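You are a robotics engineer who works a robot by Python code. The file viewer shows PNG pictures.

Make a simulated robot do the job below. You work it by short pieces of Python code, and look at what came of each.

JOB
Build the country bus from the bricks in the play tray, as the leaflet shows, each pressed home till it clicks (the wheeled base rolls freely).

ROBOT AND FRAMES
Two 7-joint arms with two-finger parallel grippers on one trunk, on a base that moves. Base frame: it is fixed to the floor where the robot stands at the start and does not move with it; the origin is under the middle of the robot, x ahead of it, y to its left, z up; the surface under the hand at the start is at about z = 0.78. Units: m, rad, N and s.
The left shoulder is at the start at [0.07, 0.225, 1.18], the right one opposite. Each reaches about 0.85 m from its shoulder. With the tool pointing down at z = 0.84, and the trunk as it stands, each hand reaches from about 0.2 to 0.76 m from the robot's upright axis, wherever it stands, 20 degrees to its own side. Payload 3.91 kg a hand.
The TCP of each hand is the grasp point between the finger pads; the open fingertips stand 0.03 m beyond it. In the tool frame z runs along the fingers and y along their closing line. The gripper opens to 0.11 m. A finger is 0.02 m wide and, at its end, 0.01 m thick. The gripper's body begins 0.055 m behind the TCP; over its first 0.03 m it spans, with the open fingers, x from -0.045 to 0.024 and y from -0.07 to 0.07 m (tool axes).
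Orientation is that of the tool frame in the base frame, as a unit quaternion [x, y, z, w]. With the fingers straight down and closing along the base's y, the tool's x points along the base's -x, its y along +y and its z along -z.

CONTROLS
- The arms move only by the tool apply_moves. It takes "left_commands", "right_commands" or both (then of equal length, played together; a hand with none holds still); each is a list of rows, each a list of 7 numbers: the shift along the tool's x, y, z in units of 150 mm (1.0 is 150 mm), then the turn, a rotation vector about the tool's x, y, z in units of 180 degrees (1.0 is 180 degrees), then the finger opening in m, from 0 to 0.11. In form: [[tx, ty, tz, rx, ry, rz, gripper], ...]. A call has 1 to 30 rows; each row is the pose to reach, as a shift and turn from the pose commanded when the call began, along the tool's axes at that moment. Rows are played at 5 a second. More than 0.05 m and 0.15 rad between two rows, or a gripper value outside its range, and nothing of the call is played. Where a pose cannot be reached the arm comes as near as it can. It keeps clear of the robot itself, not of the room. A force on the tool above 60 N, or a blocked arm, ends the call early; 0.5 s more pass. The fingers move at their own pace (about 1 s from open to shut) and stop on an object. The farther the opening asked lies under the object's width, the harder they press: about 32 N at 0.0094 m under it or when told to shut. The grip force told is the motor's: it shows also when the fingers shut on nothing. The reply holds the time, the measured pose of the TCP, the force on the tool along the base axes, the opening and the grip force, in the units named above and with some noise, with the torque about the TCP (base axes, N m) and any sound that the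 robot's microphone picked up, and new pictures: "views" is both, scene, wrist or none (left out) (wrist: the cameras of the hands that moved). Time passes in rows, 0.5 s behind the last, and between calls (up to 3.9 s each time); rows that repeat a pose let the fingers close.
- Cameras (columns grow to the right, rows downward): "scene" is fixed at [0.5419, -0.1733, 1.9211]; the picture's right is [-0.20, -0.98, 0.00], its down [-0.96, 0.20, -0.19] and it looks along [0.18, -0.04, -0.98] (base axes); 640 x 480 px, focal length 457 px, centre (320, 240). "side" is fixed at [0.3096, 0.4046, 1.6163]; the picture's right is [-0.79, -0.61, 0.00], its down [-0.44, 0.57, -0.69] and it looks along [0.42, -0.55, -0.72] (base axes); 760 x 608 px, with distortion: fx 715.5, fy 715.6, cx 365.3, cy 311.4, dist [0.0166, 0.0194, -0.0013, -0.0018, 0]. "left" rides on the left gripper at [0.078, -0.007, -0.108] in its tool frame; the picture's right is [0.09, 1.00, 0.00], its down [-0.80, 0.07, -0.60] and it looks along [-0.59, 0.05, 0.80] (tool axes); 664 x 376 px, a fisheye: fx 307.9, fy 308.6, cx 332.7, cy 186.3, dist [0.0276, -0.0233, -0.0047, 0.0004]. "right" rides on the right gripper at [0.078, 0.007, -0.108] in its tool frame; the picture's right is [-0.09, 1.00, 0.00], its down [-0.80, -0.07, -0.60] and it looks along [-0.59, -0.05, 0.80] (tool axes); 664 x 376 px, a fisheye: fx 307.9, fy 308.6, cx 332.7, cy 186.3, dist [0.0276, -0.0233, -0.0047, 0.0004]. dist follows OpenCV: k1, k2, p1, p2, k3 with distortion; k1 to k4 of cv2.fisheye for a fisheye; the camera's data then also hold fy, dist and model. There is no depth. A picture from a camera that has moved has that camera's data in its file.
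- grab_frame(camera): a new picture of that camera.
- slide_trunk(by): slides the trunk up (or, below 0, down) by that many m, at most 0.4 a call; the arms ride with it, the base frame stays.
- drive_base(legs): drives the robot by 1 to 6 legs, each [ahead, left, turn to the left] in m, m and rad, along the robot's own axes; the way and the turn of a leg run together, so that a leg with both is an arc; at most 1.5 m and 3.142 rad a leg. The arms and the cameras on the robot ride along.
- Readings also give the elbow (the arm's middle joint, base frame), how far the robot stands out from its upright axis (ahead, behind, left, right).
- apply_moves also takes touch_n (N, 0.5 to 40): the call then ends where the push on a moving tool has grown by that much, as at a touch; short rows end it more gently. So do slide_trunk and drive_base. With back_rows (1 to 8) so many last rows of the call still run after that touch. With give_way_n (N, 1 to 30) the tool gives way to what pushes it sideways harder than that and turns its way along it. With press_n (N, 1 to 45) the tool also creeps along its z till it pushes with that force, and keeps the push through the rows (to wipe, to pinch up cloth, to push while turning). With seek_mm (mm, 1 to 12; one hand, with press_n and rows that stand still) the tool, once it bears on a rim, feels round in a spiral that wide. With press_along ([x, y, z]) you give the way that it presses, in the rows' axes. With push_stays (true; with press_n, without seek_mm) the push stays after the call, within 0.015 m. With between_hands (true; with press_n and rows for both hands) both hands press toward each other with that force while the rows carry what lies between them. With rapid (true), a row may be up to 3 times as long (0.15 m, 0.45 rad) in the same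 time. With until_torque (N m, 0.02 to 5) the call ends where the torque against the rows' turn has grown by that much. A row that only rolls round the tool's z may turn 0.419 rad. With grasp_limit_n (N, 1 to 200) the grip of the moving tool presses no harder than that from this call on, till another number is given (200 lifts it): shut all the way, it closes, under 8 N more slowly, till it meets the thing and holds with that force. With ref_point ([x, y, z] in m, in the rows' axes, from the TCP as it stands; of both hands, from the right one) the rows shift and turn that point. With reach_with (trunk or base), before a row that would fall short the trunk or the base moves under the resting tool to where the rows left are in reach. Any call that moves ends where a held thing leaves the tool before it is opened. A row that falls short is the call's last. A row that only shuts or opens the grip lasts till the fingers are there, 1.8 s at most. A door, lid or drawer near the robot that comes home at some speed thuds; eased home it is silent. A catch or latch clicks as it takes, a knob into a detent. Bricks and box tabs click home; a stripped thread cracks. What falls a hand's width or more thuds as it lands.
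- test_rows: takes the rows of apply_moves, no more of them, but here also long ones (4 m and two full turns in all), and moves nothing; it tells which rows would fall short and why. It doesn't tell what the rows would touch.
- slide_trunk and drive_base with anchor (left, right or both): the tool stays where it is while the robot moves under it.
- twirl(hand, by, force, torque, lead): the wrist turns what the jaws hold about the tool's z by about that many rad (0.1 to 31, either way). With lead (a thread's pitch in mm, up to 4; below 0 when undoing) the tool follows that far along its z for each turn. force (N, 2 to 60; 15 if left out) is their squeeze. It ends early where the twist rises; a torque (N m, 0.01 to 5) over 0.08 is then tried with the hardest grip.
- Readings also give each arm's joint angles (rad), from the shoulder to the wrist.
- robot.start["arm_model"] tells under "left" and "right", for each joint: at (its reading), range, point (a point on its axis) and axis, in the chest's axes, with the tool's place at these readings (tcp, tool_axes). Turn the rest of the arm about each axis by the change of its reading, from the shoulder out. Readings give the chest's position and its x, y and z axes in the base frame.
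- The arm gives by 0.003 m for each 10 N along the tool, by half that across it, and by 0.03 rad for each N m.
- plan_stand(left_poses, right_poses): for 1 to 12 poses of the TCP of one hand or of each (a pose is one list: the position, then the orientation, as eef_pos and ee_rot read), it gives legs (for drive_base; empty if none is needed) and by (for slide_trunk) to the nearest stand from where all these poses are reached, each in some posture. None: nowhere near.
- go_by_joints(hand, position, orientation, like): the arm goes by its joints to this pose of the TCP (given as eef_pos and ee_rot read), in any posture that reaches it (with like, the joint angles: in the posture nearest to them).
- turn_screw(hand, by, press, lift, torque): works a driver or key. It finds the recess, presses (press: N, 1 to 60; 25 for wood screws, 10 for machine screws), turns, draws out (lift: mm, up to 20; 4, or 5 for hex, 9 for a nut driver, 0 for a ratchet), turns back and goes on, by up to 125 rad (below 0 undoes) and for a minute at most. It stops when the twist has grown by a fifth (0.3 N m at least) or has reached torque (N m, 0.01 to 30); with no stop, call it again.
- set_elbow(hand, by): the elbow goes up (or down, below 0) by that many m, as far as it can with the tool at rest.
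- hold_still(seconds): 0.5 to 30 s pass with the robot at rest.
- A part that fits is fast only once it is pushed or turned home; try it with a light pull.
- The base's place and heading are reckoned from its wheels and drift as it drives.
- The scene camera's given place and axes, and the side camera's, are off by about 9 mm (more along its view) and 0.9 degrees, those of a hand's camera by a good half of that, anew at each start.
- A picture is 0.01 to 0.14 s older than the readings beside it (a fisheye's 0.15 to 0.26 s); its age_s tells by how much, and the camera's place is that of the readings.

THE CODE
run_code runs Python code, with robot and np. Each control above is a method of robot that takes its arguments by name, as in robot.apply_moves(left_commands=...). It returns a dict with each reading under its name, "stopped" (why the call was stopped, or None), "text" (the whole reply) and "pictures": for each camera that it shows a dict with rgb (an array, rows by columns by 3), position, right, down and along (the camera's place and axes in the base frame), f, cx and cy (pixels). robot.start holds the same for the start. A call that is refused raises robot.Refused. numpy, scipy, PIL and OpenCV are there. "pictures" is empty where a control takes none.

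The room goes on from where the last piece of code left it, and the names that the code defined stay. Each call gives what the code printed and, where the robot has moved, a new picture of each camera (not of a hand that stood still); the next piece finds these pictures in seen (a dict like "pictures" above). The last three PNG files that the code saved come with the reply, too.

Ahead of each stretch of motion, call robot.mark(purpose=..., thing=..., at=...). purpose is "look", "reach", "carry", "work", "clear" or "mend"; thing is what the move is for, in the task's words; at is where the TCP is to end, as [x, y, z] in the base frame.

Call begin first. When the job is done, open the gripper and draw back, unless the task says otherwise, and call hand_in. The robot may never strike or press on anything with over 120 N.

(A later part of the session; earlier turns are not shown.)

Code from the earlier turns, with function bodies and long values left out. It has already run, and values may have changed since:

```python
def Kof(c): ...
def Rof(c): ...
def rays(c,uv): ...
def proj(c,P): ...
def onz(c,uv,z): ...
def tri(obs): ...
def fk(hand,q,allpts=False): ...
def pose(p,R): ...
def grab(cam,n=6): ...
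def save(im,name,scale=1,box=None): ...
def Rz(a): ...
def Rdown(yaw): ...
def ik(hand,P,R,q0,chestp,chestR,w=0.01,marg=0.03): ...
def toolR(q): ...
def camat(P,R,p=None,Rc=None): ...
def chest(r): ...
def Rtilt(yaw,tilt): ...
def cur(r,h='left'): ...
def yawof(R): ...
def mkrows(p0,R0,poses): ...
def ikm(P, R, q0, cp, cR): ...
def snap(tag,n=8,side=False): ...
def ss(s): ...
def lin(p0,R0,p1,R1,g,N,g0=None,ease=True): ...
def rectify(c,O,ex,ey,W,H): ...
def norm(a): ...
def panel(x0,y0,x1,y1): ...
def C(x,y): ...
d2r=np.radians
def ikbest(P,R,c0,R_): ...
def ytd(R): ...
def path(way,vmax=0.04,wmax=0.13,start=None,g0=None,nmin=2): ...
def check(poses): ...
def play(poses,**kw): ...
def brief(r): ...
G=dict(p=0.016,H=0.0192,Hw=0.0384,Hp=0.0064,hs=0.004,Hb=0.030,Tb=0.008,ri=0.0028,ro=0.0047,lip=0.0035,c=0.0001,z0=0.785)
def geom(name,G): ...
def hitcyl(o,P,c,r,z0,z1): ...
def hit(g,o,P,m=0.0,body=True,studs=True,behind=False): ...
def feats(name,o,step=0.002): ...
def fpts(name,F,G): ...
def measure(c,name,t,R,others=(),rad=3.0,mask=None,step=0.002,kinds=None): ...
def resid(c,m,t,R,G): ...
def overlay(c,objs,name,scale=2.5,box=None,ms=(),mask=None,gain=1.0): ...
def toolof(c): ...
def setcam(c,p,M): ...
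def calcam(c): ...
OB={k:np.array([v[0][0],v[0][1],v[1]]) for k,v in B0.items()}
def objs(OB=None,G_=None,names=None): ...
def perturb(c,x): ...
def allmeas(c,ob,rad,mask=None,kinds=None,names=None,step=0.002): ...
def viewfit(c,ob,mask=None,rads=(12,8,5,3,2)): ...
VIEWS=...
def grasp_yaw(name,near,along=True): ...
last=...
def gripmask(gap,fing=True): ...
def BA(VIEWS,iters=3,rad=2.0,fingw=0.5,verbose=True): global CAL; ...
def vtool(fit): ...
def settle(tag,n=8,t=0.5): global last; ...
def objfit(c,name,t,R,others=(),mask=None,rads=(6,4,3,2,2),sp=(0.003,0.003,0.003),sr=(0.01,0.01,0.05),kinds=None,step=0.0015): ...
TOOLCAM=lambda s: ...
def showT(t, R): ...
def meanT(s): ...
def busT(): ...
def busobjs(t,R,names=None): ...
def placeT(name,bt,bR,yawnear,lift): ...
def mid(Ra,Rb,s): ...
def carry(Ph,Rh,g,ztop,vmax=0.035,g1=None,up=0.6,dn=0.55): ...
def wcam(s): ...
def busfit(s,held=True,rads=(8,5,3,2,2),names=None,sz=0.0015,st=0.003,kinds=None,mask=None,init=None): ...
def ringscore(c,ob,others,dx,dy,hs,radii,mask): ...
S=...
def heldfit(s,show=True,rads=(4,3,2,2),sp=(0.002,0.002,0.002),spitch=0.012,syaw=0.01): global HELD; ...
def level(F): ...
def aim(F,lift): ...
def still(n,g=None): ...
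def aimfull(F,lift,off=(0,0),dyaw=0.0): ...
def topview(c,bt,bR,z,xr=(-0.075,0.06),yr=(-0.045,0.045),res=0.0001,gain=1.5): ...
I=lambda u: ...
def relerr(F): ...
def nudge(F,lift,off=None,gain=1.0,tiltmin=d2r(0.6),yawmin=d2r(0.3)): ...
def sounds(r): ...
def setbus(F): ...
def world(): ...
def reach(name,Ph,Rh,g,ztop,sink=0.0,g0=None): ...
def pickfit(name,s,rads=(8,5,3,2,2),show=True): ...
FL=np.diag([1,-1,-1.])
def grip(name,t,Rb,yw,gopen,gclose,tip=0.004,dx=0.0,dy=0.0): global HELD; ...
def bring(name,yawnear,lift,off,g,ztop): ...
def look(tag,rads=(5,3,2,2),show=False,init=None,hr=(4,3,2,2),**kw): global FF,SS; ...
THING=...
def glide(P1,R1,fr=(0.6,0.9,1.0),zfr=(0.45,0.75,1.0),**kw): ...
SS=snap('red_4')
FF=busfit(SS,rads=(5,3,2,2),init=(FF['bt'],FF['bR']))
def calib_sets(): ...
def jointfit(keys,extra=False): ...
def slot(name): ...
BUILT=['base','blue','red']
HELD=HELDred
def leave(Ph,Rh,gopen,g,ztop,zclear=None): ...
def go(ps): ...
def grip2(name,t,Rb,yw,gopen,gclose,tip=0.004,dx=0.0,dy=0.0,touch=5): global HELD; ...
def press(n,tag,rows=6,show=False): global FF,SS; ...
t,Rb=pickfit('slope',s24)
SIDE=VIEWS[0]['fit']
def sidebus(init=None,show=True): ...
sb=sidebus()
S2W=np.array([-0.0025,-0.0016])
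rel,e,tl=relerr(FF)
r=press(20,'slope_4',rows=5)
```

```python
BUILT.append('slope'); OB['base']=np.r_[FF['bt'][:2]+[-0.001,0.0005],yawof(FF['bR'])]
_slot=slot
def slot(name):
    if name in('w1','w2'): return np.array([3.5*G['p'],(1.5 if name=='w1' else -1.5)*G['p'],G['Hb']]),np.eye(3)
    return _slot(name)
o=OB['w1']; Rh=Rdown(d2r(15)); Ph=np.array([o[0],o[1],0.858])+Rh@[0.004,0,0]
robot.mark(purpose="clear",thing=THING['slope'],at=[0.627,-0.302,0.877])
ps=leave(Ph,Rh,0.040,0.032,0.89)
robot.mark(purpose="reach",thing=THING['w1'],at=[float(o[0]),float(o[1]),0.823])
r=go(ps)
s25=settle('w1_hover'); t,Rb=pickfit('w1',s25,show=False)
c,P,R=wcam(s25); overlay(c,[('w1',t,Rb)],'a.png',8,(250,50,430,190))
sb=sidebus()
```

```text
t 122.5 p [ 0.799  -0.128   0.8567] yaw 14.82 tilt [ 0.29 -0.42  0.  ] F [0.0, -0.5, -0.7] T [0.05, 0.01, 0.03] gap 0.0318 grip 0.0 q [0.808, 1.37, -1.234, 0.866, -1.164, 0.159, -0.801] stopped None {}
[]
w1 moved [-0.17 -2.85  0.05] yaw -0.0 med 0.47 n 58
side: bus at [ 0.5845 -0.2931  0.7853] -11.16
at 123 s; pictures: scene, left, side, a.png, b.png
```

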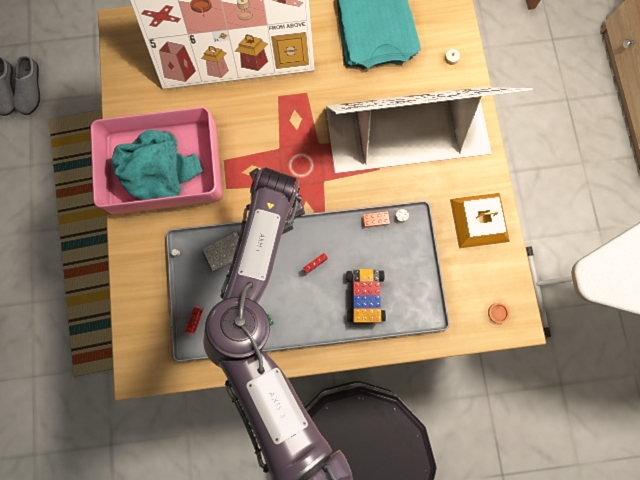

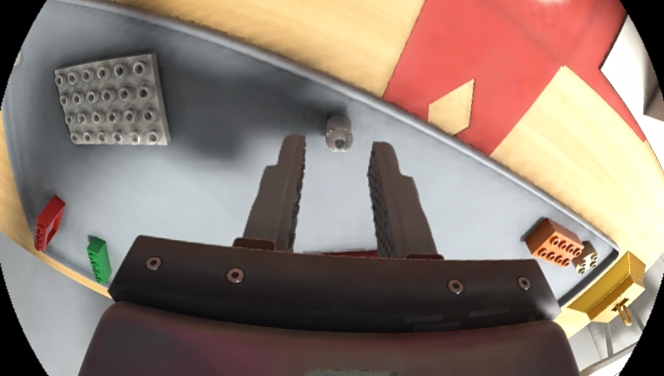

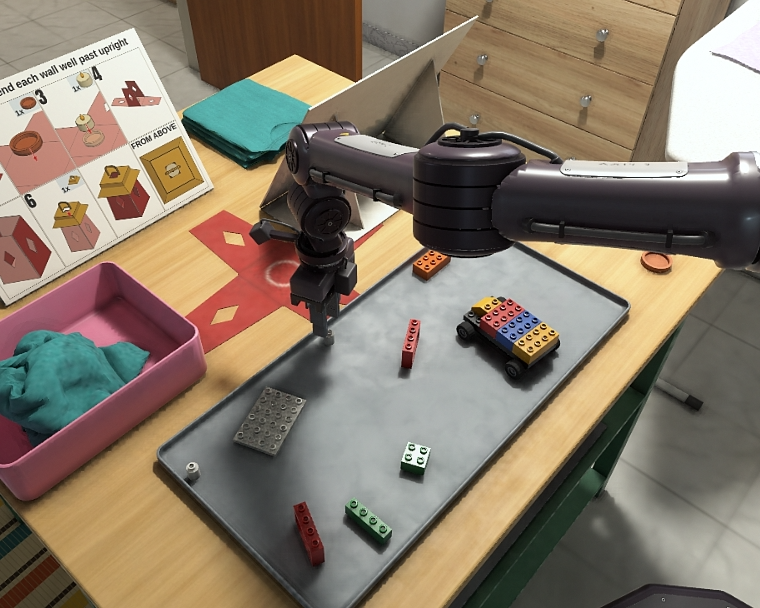

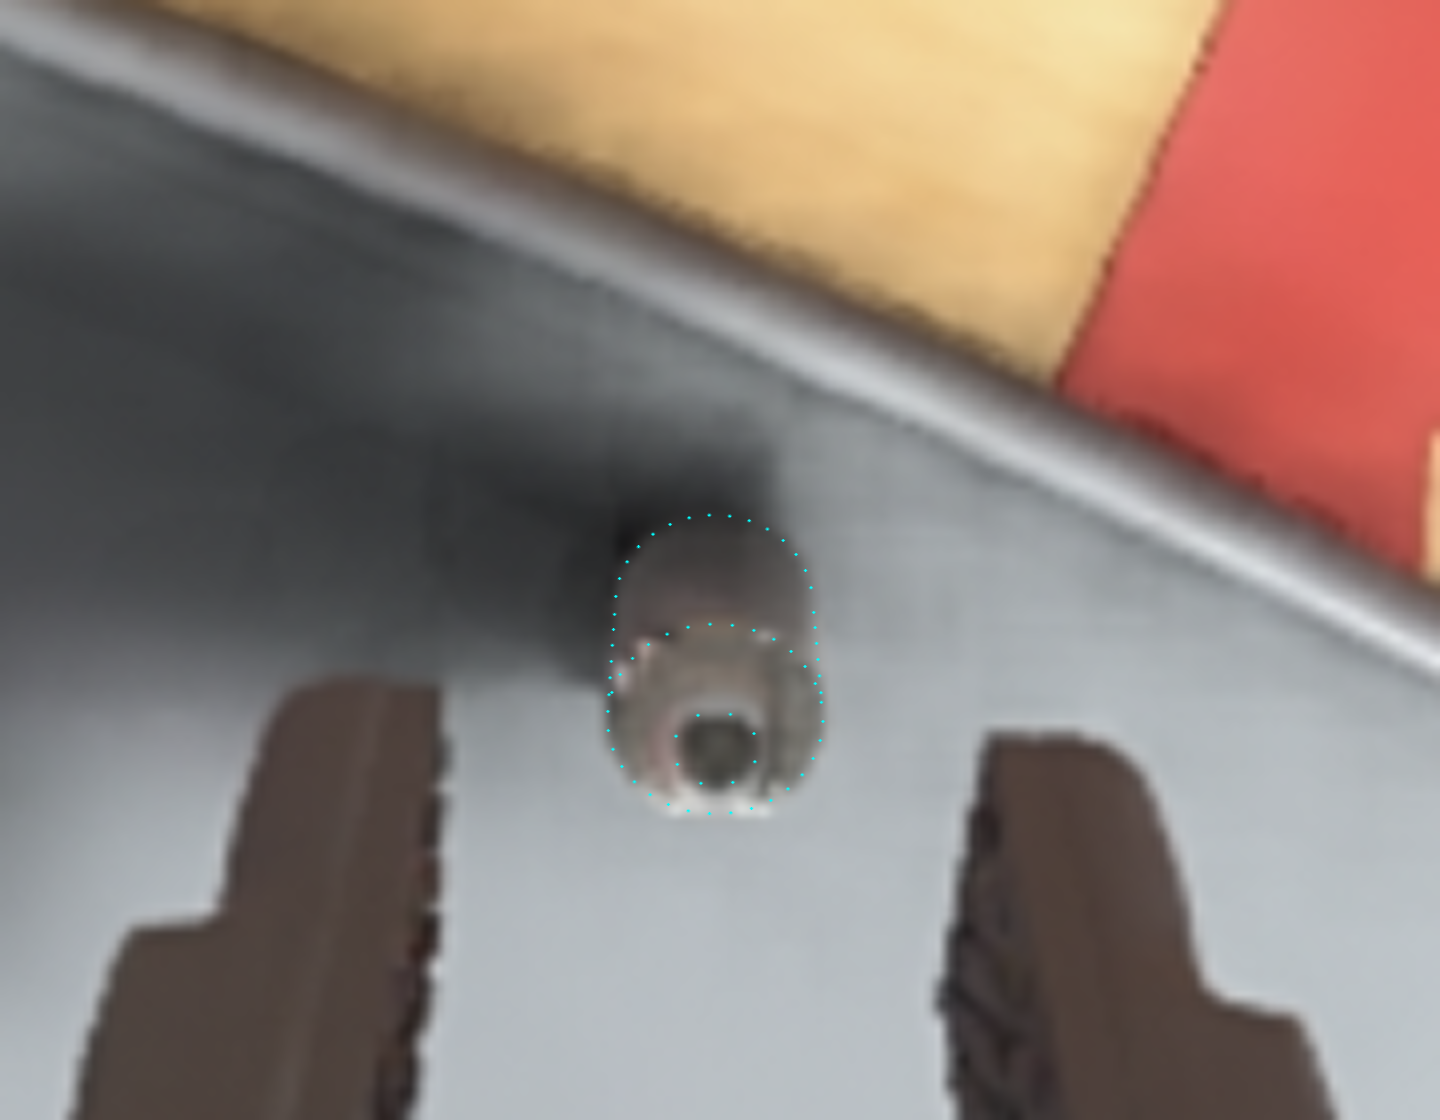

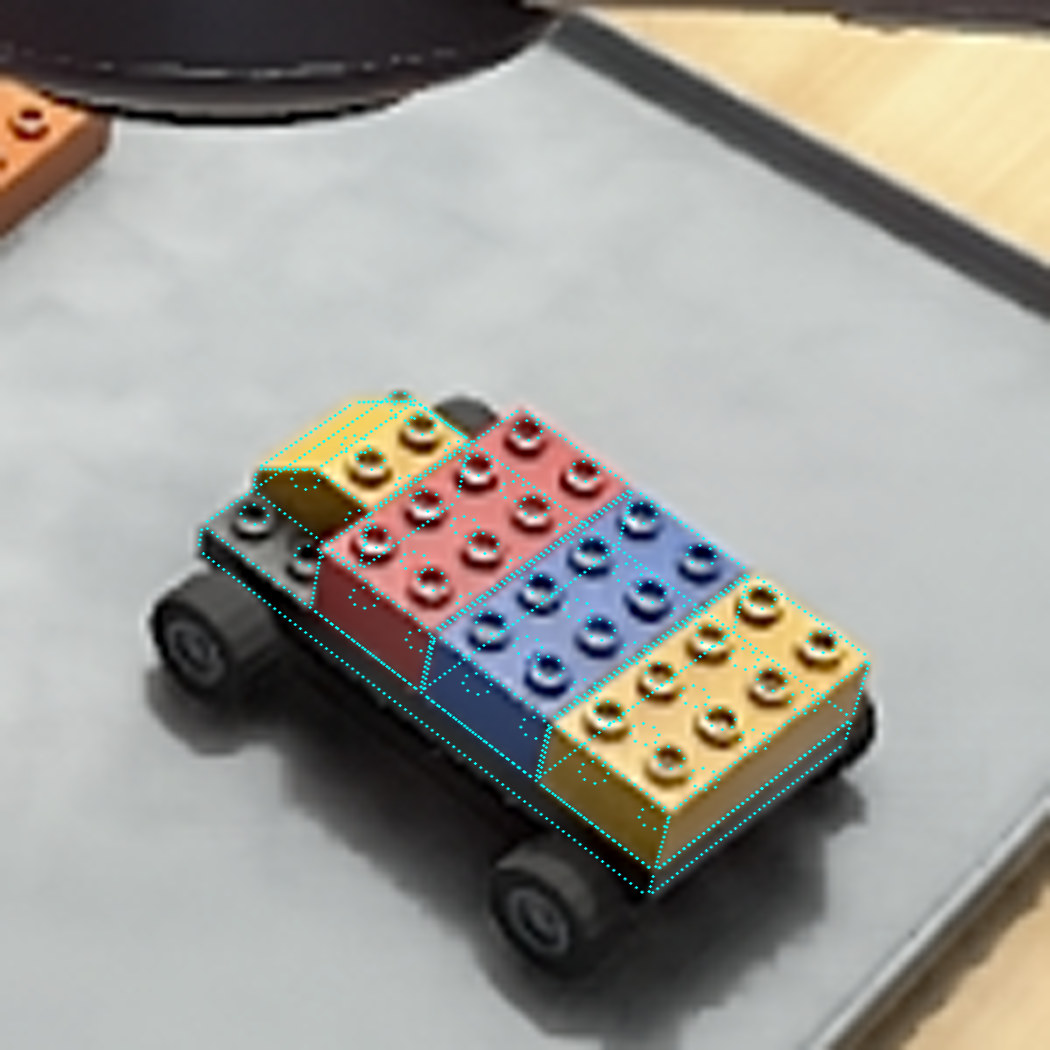

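```python
print(onz(c,np.array([(400,200),(800,375),(1200,560)])/8+[250,50],G['z0']+0.011),t)
OB['base']=np.r_[sb[0][:2]+S2W+[0.0005,0],yawof(sb[1])]
r=grip('w1',t,Rb,d2r(2),0.026,0.0,tip=0.0078,dx=0.004)
s26=settle('w1_grip'); m=heldfit(s26,sp=(0.0015,0.0003,0.0005)); overlay(TOOLCAM(s26),[HELD],'a.png',10,(290,105,400,200),ms=[m])
```

```text
[[ 0.8216 -0.099   0.7963]
 [ 0.8189 -0.1287  0.7963]
 [ 0.8164 -0.1608  0.7963]] [ 0.7956 -0.1308  0.7854]
t 125.0 p [ 0.7992 -0.1311  0.8221] yaw 1.95 tilt [-0.12  0.11  0.  ] F [-0.4, -0.3, -0.2] T [0.04, 0.01, -0.01] gap 0.0143 grip 31.6 q [0.777, 1.299, -1.279, 0.785, -1.08, 0.188, -1.025] stopped None {}
[]
held t(mm) [-4.07  0.27 37.7 ] yaw -2.00 tilt -0.06 0.12 med 0.37 sd [0.3  0.09 0.46]
at 126 s; pictures: scene, left, side, a.png
```

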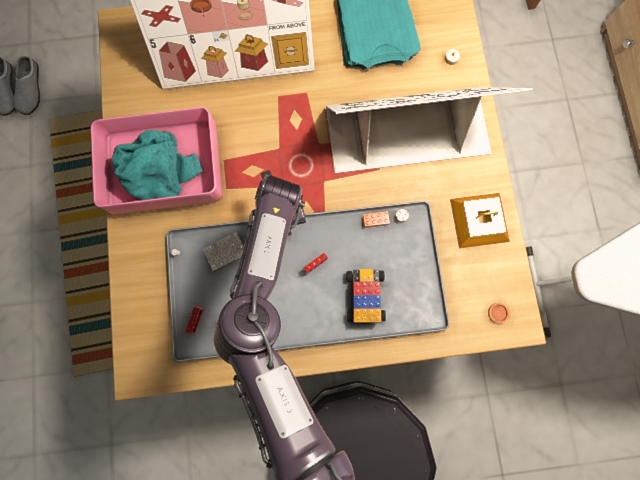

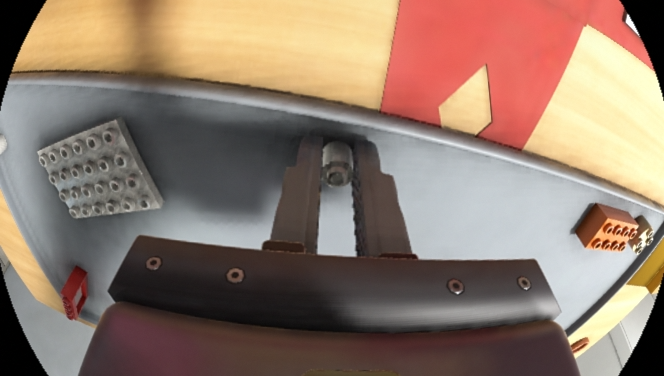

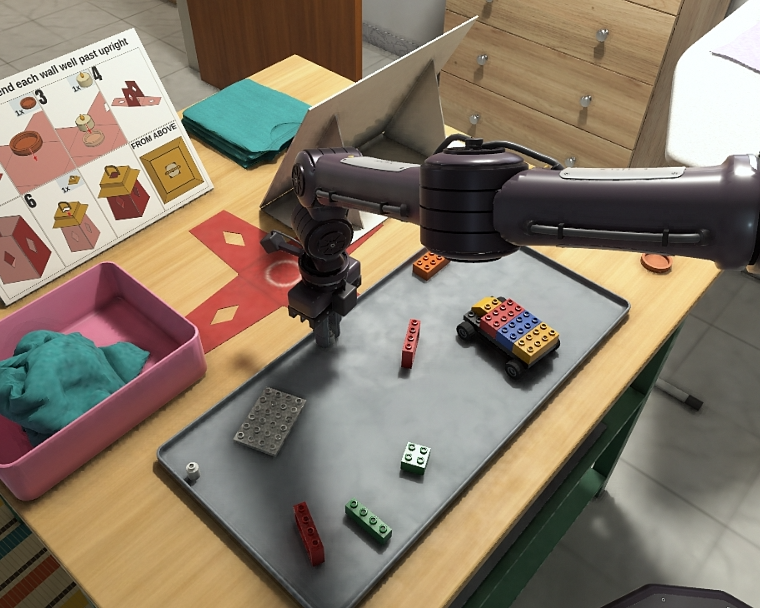

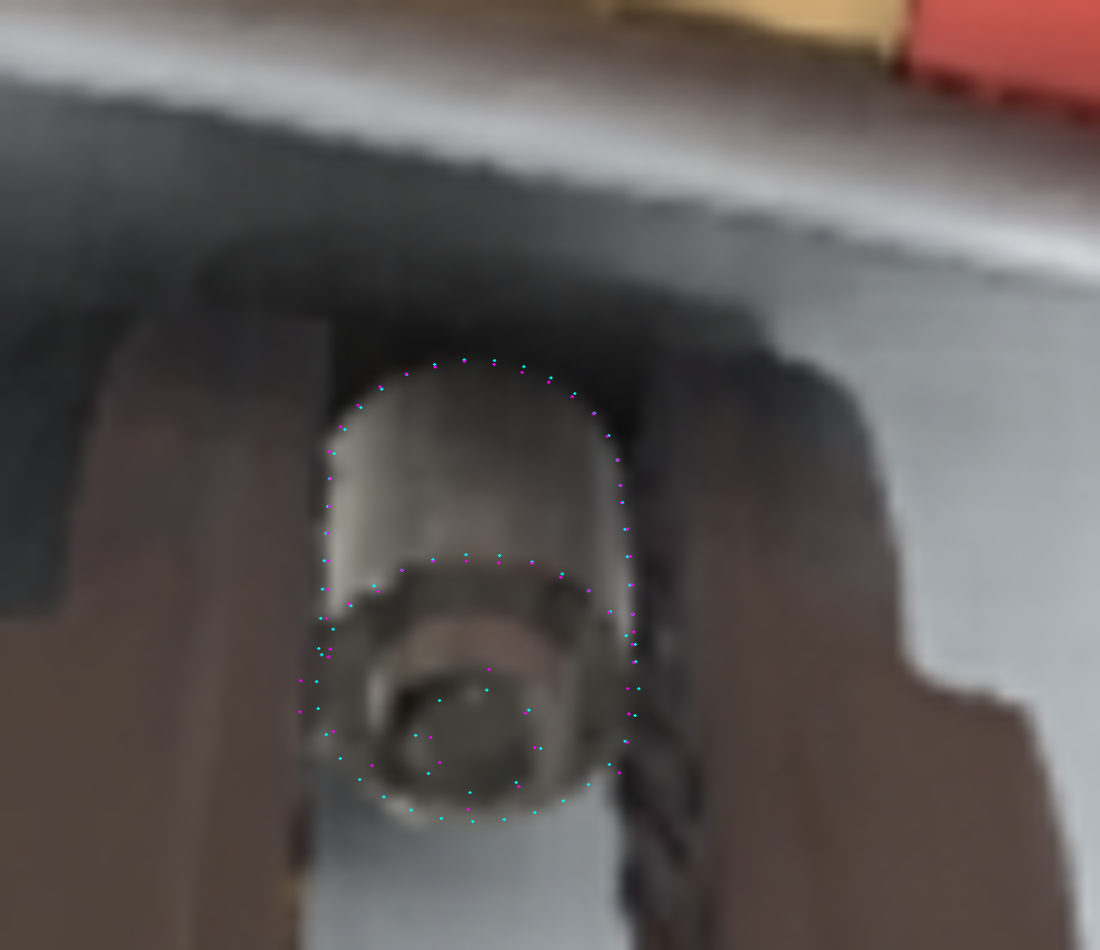

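```python
HELD=('w1',np.array([-0.0039,0.0,0.0374]),FL.copy()); HELD0=HELD
def look(tag,rads=(5,3,2,2),show=False,init=None,hr=(4,3,2,2),fix=None,box=(200,0,500,260),**kw):
    global FF,SS,HELD
    SS=settle(tag); print('F',last['left_mean force'],sounds(last))
    if fix is not None: HELD=fix[0]; m=heldfit(SS,spitch=0.02,rads=hr,sp=fix[1])
    else: m=heldfit(SS,spitch=0.02,rads=hr)
    FF=busfit(SS,rads=rads,init=init,**kw); setbus(FF)
    if show: overlay(FF['c'],FF['ob'],'a.png',5,box,ms=FF['ms']+[m],gain=1.4)
    return FF
LFIX=(HELD0,(0.001,0.00003,0.0002))
r=bring('w1',yawof(busT()[1])+np.pi/2,0.026,(0.0,0.002),0.0,0.905)
F=look('w1_1',rads=(7,5,3,2,2),show=True,fix=LFIX,box=(220,20,540,270))
```

```text
t 129.6 p [ 0.643  -0.2764  0.8777] yaw 78.8 tilt [-0.43 -0.2  -0.  ] F [0.2, 0.6, -0.3] T [0.0, 0.02, 0.01] gap 0.0142 grip 32.1 q [0.754, 1.445, -1.127, 1.667, -1.201, -0.131, 0.988] stopped None {}
[]
F [-0.52, -0.3, -0.55] []
held t(mm) [-3.99  0.01 37.37] yaw -0.00 tilt -0.00 0.18 med 0.42 sd [0.18 0.03 0.19]
bus shift [ 3.22 -0.68 -0.84] [-0.03 -0.22 -0.11] sd [0.13 0.16 0.17] n {'base': 10, 'blue': 107, 'red': 67, 'yellow': 138, 'slope': 13} med 0.11
held - slot (bus axes, mm) [-0.95  2.42 24.39] yaw -0.03 tilt [ 0.17 -0.03]
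at 130 s; pictures: scene, left, side, a.png
```

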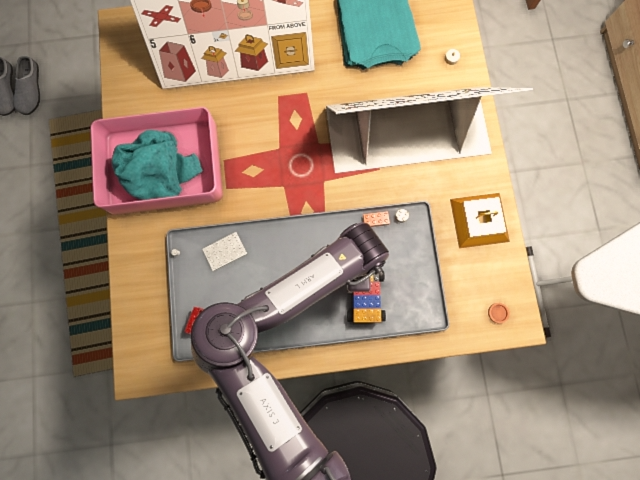

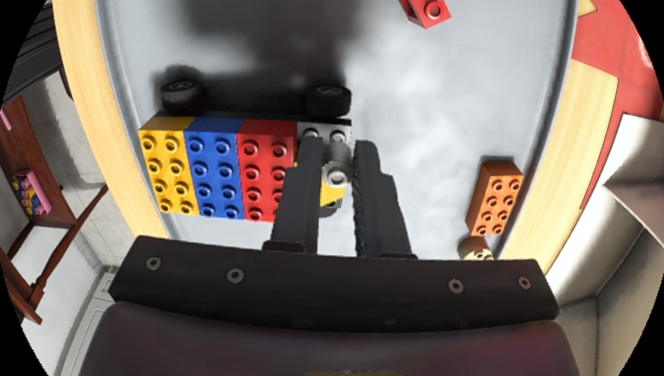

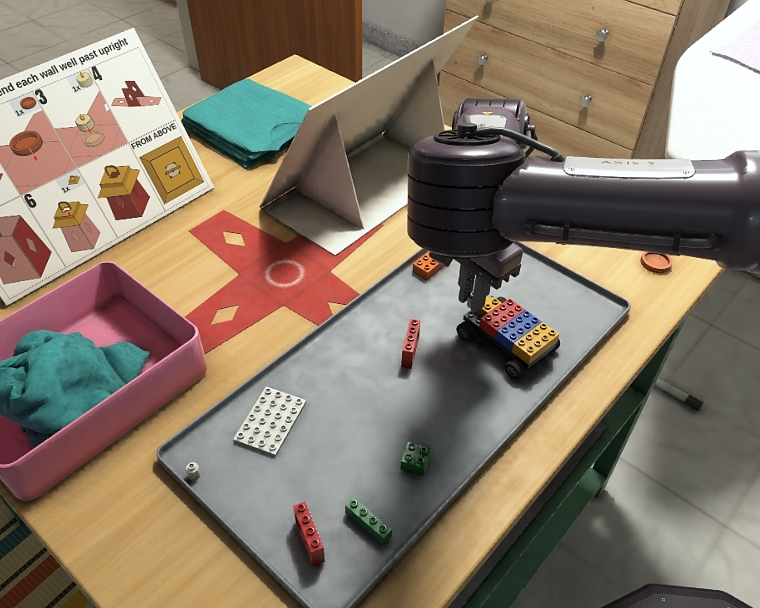

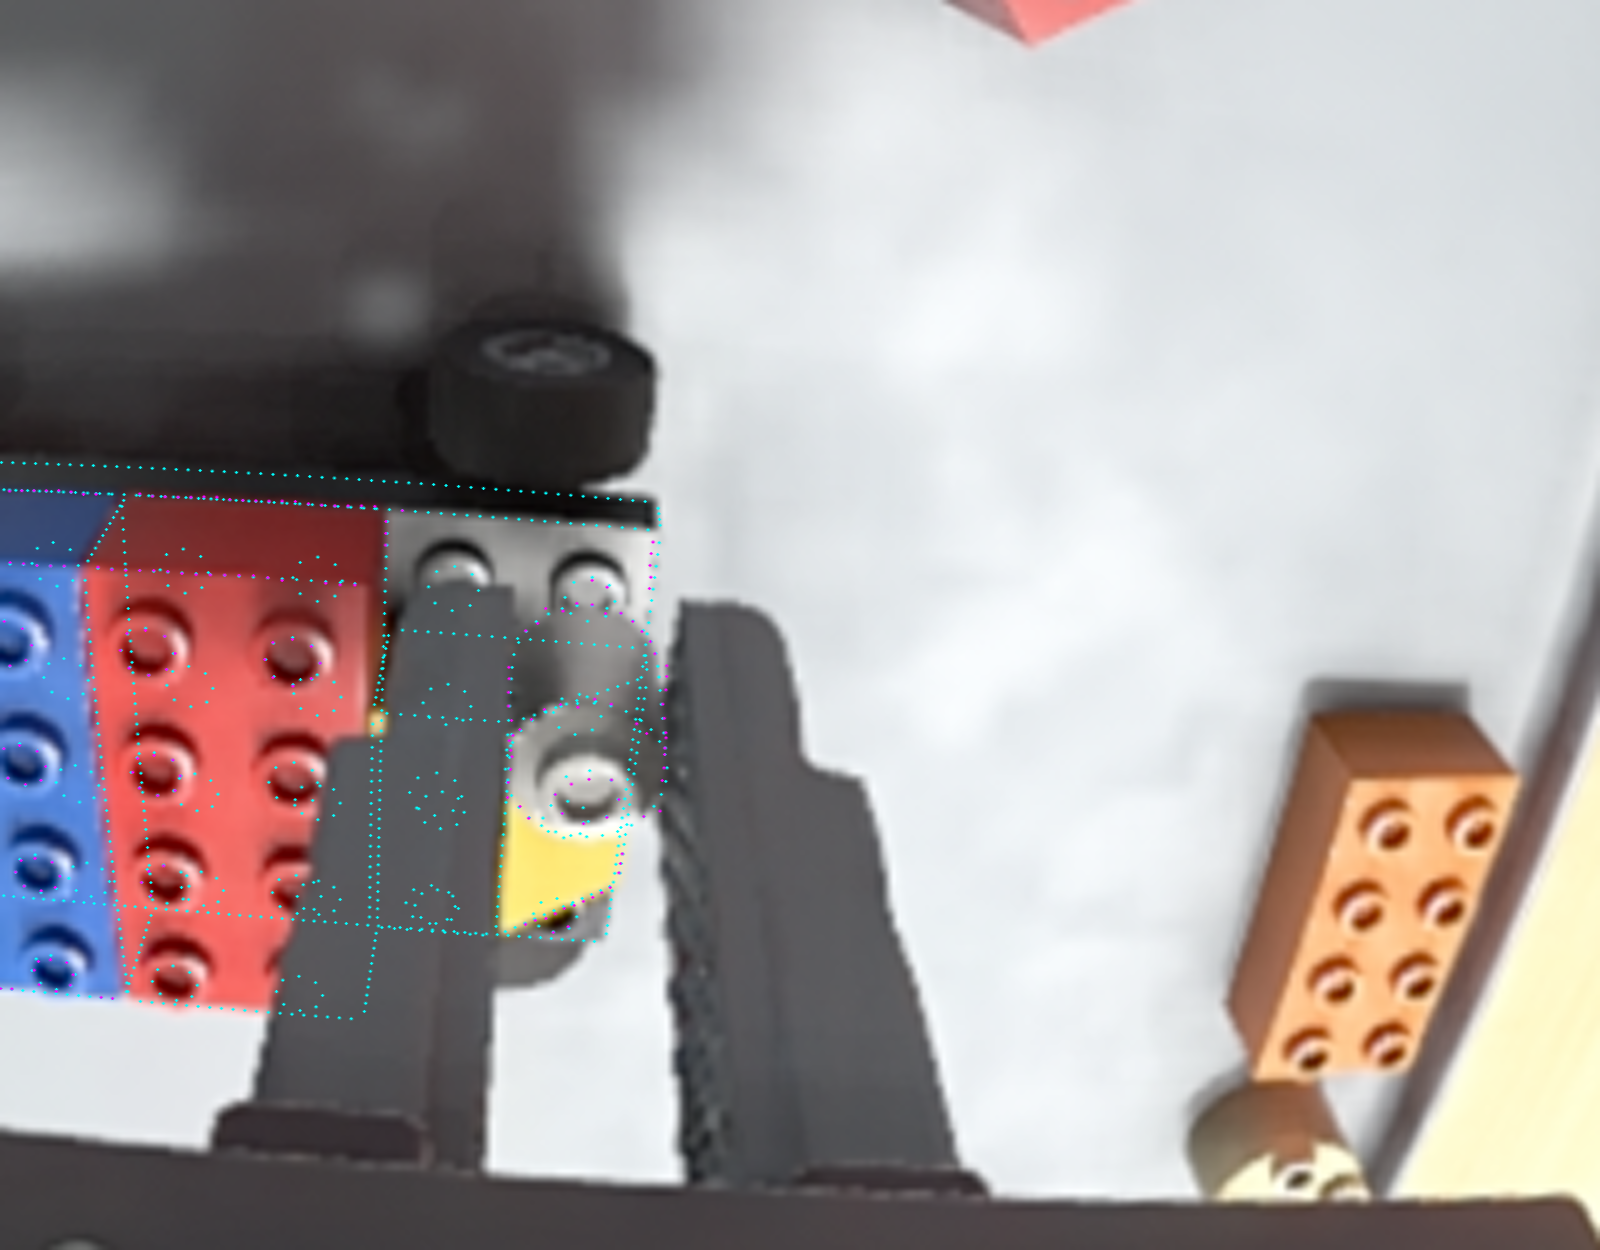

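```python
glide(*nudge(FF,0.0075,off=(0.0,0.0008)),fr=(0.8,1,1),zfr=(0.35,0.75,1))
F=look('w1_2',init=(FF['bt'],FF['bR']),fix=LFIX)
rel,e,tl=relerr(FF)
if np.abs(rel[:2]).max()<0.0015:
    robot.mark(purpose="work",thing=THING['w1'],at=[float(x) for x in placeT('w1',*busT(),d2r(79),0)[0]])
    glide(*nudge(FF,0.0028,off=(0.0,0.0)),fr=(1,1),zfr=(0.45,1))
    F=look('w1_3',init=(FF['bt'],FF['bR']),show=True,fix=LFIX,box=(130,30,430,270),st=0.01)
```

```text
F [0.02, 0.22, -0.21] []
held t(mm) [-3.9   0.   37.35] yaw -0.00 tilt -0.08 0.13 med 0.36 sd [0.16 0.03 0.19]
bus shift [-0.47 -0.9  -0.6 ] [-0.03 -0.16  0.16] sd [0.11 0.15 0.14] n {'blue': 101, 'red': 68, 'yellow': 119, 'slope': 20} med 0.12
held - slot (bus axes, mm) [0.2  1.42 7.31] yaw -0.18 tilt [0.09 0.15]
F [0.02, -0.08, -0.19] []
held t(mm) [-3.85  0.01 37.36] yaw -0.00 tilt -0.09 0.13 med 0.37 sd [0.16 0.03 0.19]
bus shift [-0.05  0.84  0.79] [-0.02 -0.15  0.19] sd [0.12 0.19 0.14] n {'blue': 88, 'red': 64, 'yellow': 112, 'slope': 18} med 0.11
held - slot (bus axes, mm) [-0.17 -0.21  2.77] yaw -0.37 tilt [0.02 0.27]
at 133 s; pictures: scene, left, side, a.png
```

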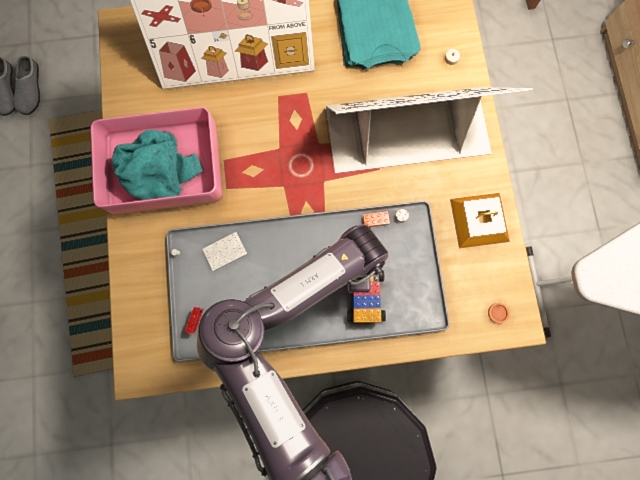

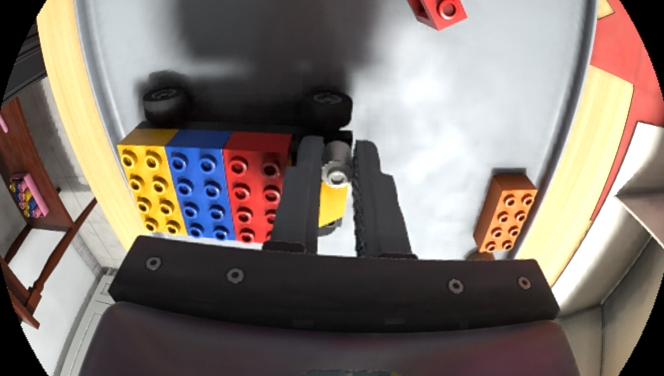

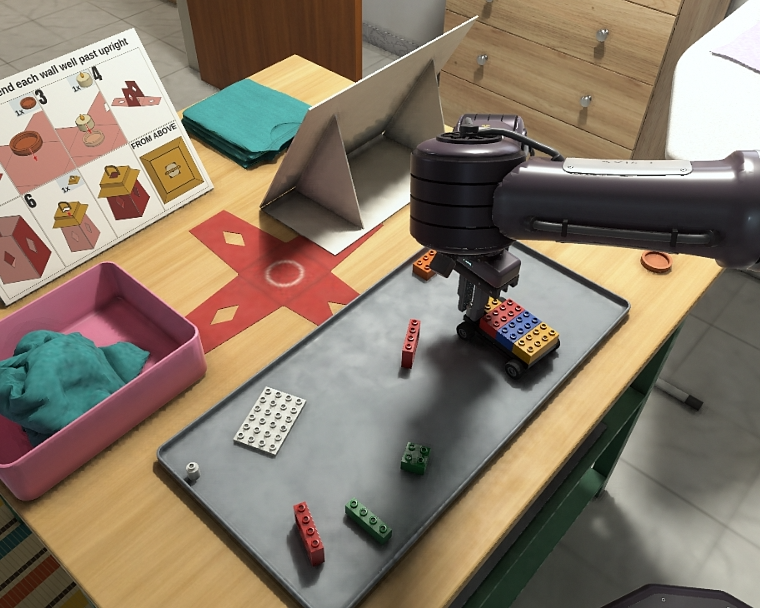

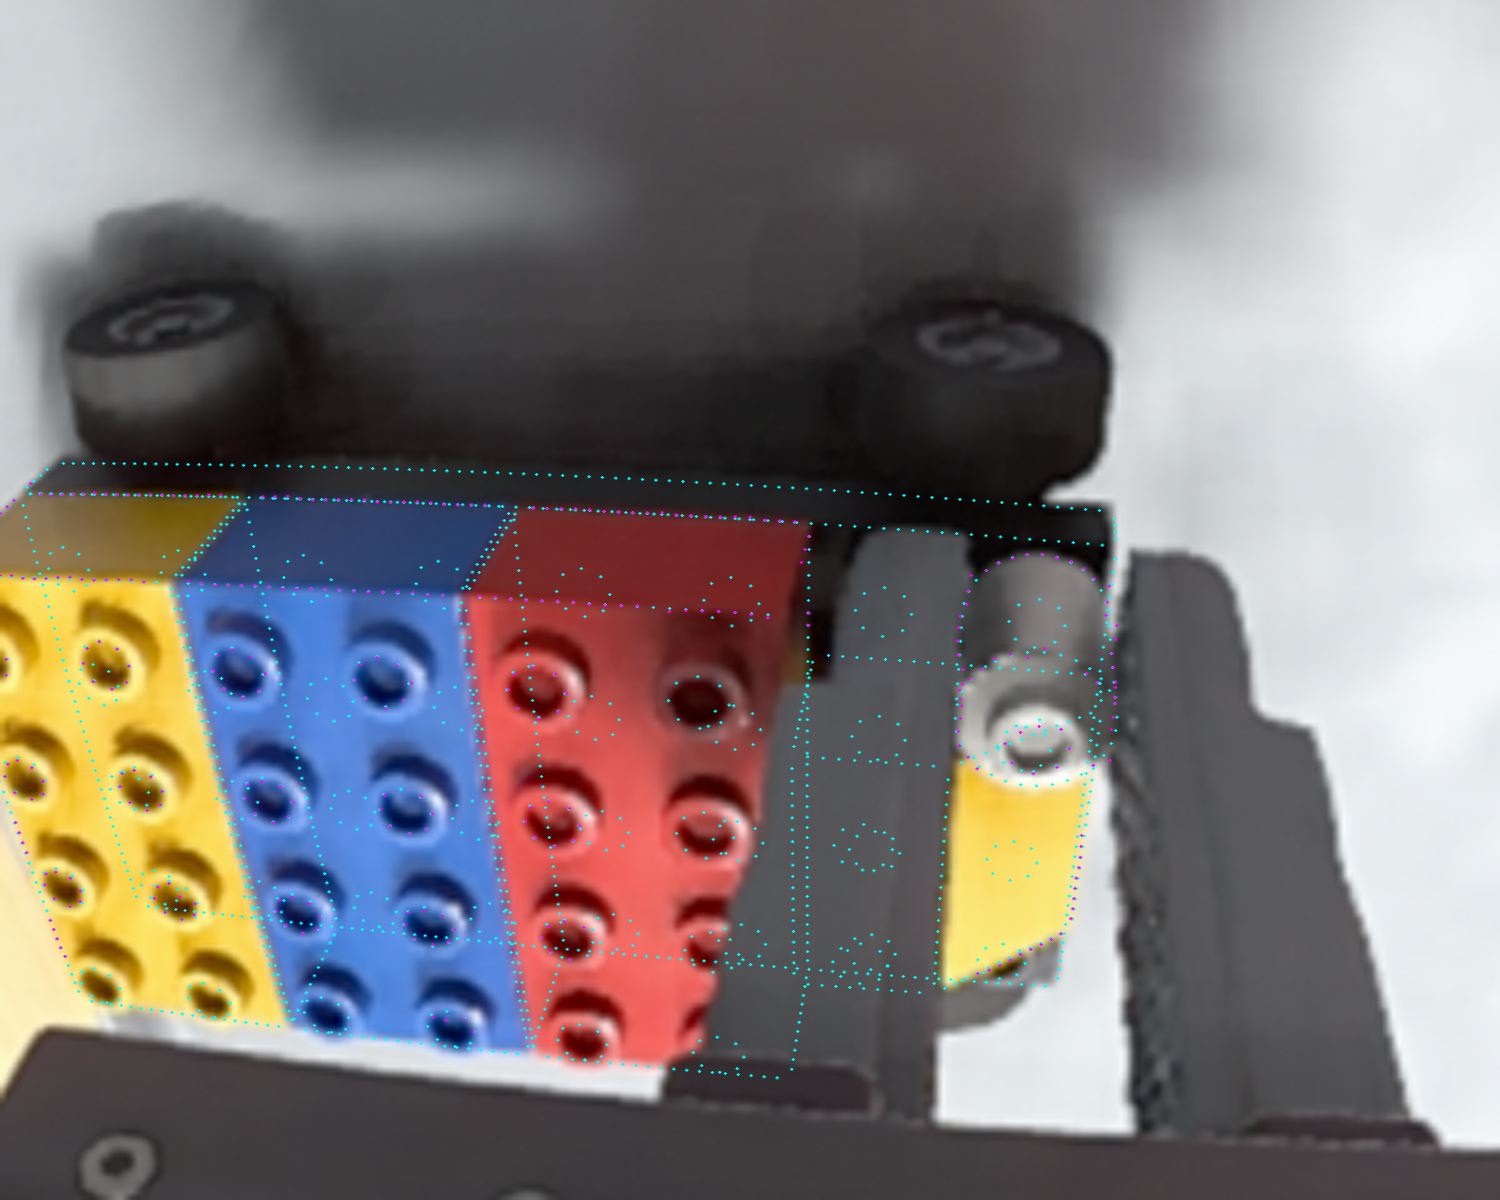

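```python
def press(n,tag,rows=6,show=False,fix=None,box=(200,0,500,260),st=0.03,**kw):
    global SS,FF,HELD
    r=play(still(rows),press_n=n,**kw); brief(r); print(sounds(r),r.get('left_mean force'))
    SS=snap(tag)
    if fix is not None: HELD=fix[0]; m=heldfit(SS,spitch=0.02,sp=fix[1])
    else: m=heldfit(SS,spitch=0.02)
    FF=busfit(SS,rads=(6,4,3,2,2),init=(FF['bt'],FF['bR']),st=st)
    if show: overlay(FF['c'],FF['ob'],'a.png',5,box,ms=FF['ms']+[m],gain=1.4)
    return r
r=press(9,'w1_4',rows=4,fix=(HELD0,(0.001,0.00003,0.0005)))
```

```text
t 134.0 p [ 0.6443 -0.2807  0.8519] yaw 78.8 tilt [-0.43 -0.2  -0.  ] F [0.7, 2.3, 9.5] T [-0.01, 0.0, -0.03] gap 0.0142 grip 31.9 q [0.805, 1.4, -1.243, 1.607, -1.136, -0.138, 0.97] stopped None {'heard': 'click'}
['heard: click'] [0.2, 0.82, 4.63]
held t(mm) [-3.86  0.   37.23] yaw -0.00 tilt -0.07 0.11 med 0.34 sd [0.27 0.03 0.43]
bus shift [ 0.71 -1.35 -0.56] [-0.08  0.1   0.12] sd [0.13 0.21 0.14] n {'blue': 85, 'red': 65, 'yellow': 110, 'slope': 17} med 0.1
held - slot (bus axes, mm) [-0.19 -0.29 -0.61] yaw -0.44 tilt [-0.03  0.14]
at 134 s; pictures: scene, left, side
```

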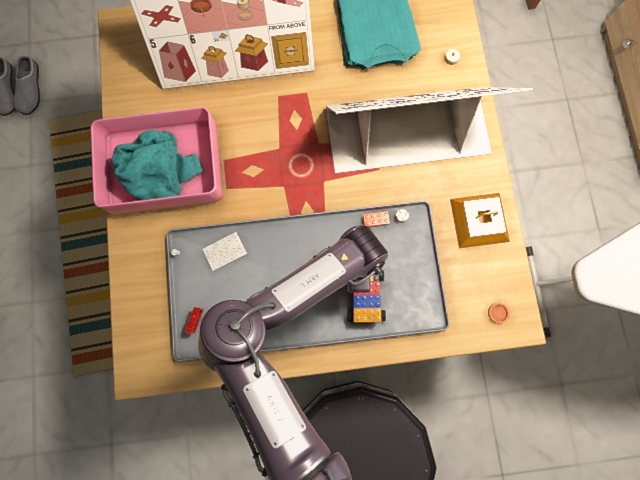

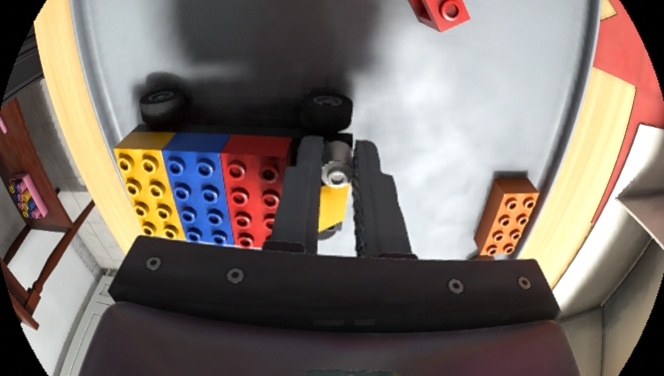

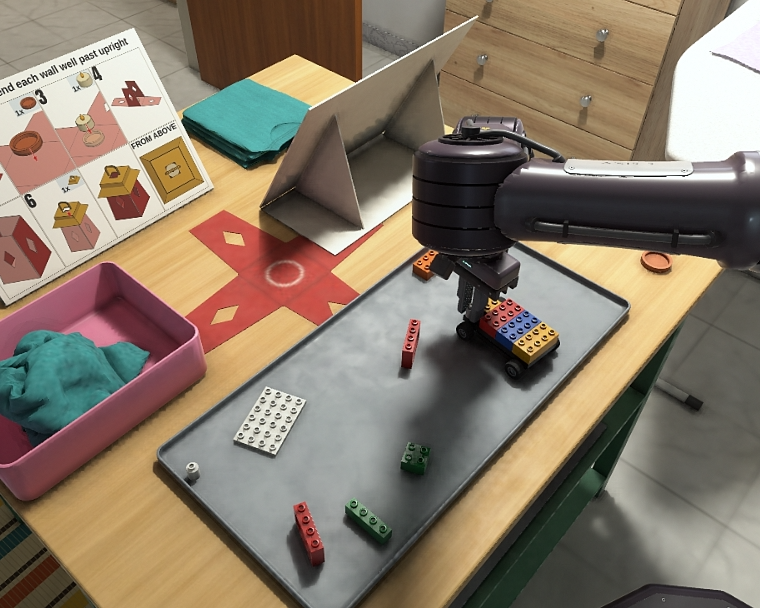

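```python
BUILT.append('w1'); OB['base']=np.r_[FF['bt'][:2],yawof(FF['bR'])]
SC=VIEWS[1]['fit']
for z in(0.86,0.88,0.9): print(z,onz(SC,[(97,207),(160,200),(219,192)],z).round(3).tolist(),onz(SIDE,[(20,470),(110,405),(198,338)],z).round(3).tolist())
print('tray rim',onz(SIDE,[S(25,885),S(300,1160),S(300,665)],G['z0']+0.011),OB['w2'])
o=OB['w2']; Rh=Rdown(d2r(85.5)); Ph=np.array([o[0],o[1],0.860])+Rh@[-0.004,0,0]
ps=leave(Ph,Rh,0.0205,0.030,0.89); print(len(ps),check(ps+[(Ph-[0,0,0.038],Rh,0.03)]))
```

```text
0.86 [[0.92, 0.303, 0.86], [0.906, 0.15, 0.86], [0.897, 0.006, 0.86]] [[0.907, 0.296, 0.86], [0.901, 0.172, 0.86], [0.897, 0.026, 0.86]]
0.88 [[0.913, 0.293, 0.88], [0.899, 0.144, 0.88], [0.89, 0.003, 0.88]] [[0.892, 0.298, 0.88], [0.885, 0.178, 0.88], [0.882, 0.036, 0.88]]
0.9 [[0.906, 0.284, 0.9], [0.893, 0.137, 0.9], [0.884, -0.001, 0.9]] [[0.876, 0.301, 0.9], [0.869, 0.184, 0.9], [0.866, 0.046, 0.9]]
Traceback (most recent call last):
  File "code72", line 5, in <module>
    print('tray rim',onz(SIDE,[S(25,885),S(300,1160),S(300,665)],G['z0']+0.011),OB['w2'])
                               ~^^^^^^^^
TypeError: 'numpy.ndarray' object is not callable
at 134 s; pictures: none, as the robot has not moved
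```

```python
o=OB['w2']; print(o); Rh=Rdown(d2r(85.5)); Ph=np.array([o[0],o[1],0.860])+Rh@[-0.004,0,0]
ps=leave(Ph,Rh,0.0205,0.030,0.89); tx=check(ps+[(Ph-[0,0,0.038],Rh,0.03)]); print(len(ps),tx)
if 'every row' in tx:
    robot.mark(purpose="reach",thing=THING['w2'],at=[float(Ph[0]),float(Ph[1]),0.823])
    r=go(ps)
    s27=settle('w2_hover'); t,Rb=pickfit('w2',s27,show=False,rads=(10,8,5,3,2,2))
    c,P,R=wcam(s27); overlay(c,[('w2',t,Rb)],'a.png',8,(250,50,430,190))
    sb=sidebus()
```

```text
[ 0.786   0.1535 -0.0001]
18 every row is in reach
t 138.3 p [0.7851 0.1499 0.8627] yaw 85.38 tilt [ 0.1  0.4 -0. ] F [-0.6, -0.1, 0.0] T [-0.02, -0.02, -0.01] gap 0.0304 grip 0.0 q [0.497, 1.566, -1.847, 0.656, -0.36, 0.874, 0.649] stopped None {}
[]
w2 moved [ 2.13  4.67 -0.74] yaw 0.0 med 0.6 n 57
side: bus at [ 0.5839 -0.2929  0.7853] -10.93
at 139 s; pictures: scene, left, side, a.png, b.png
```

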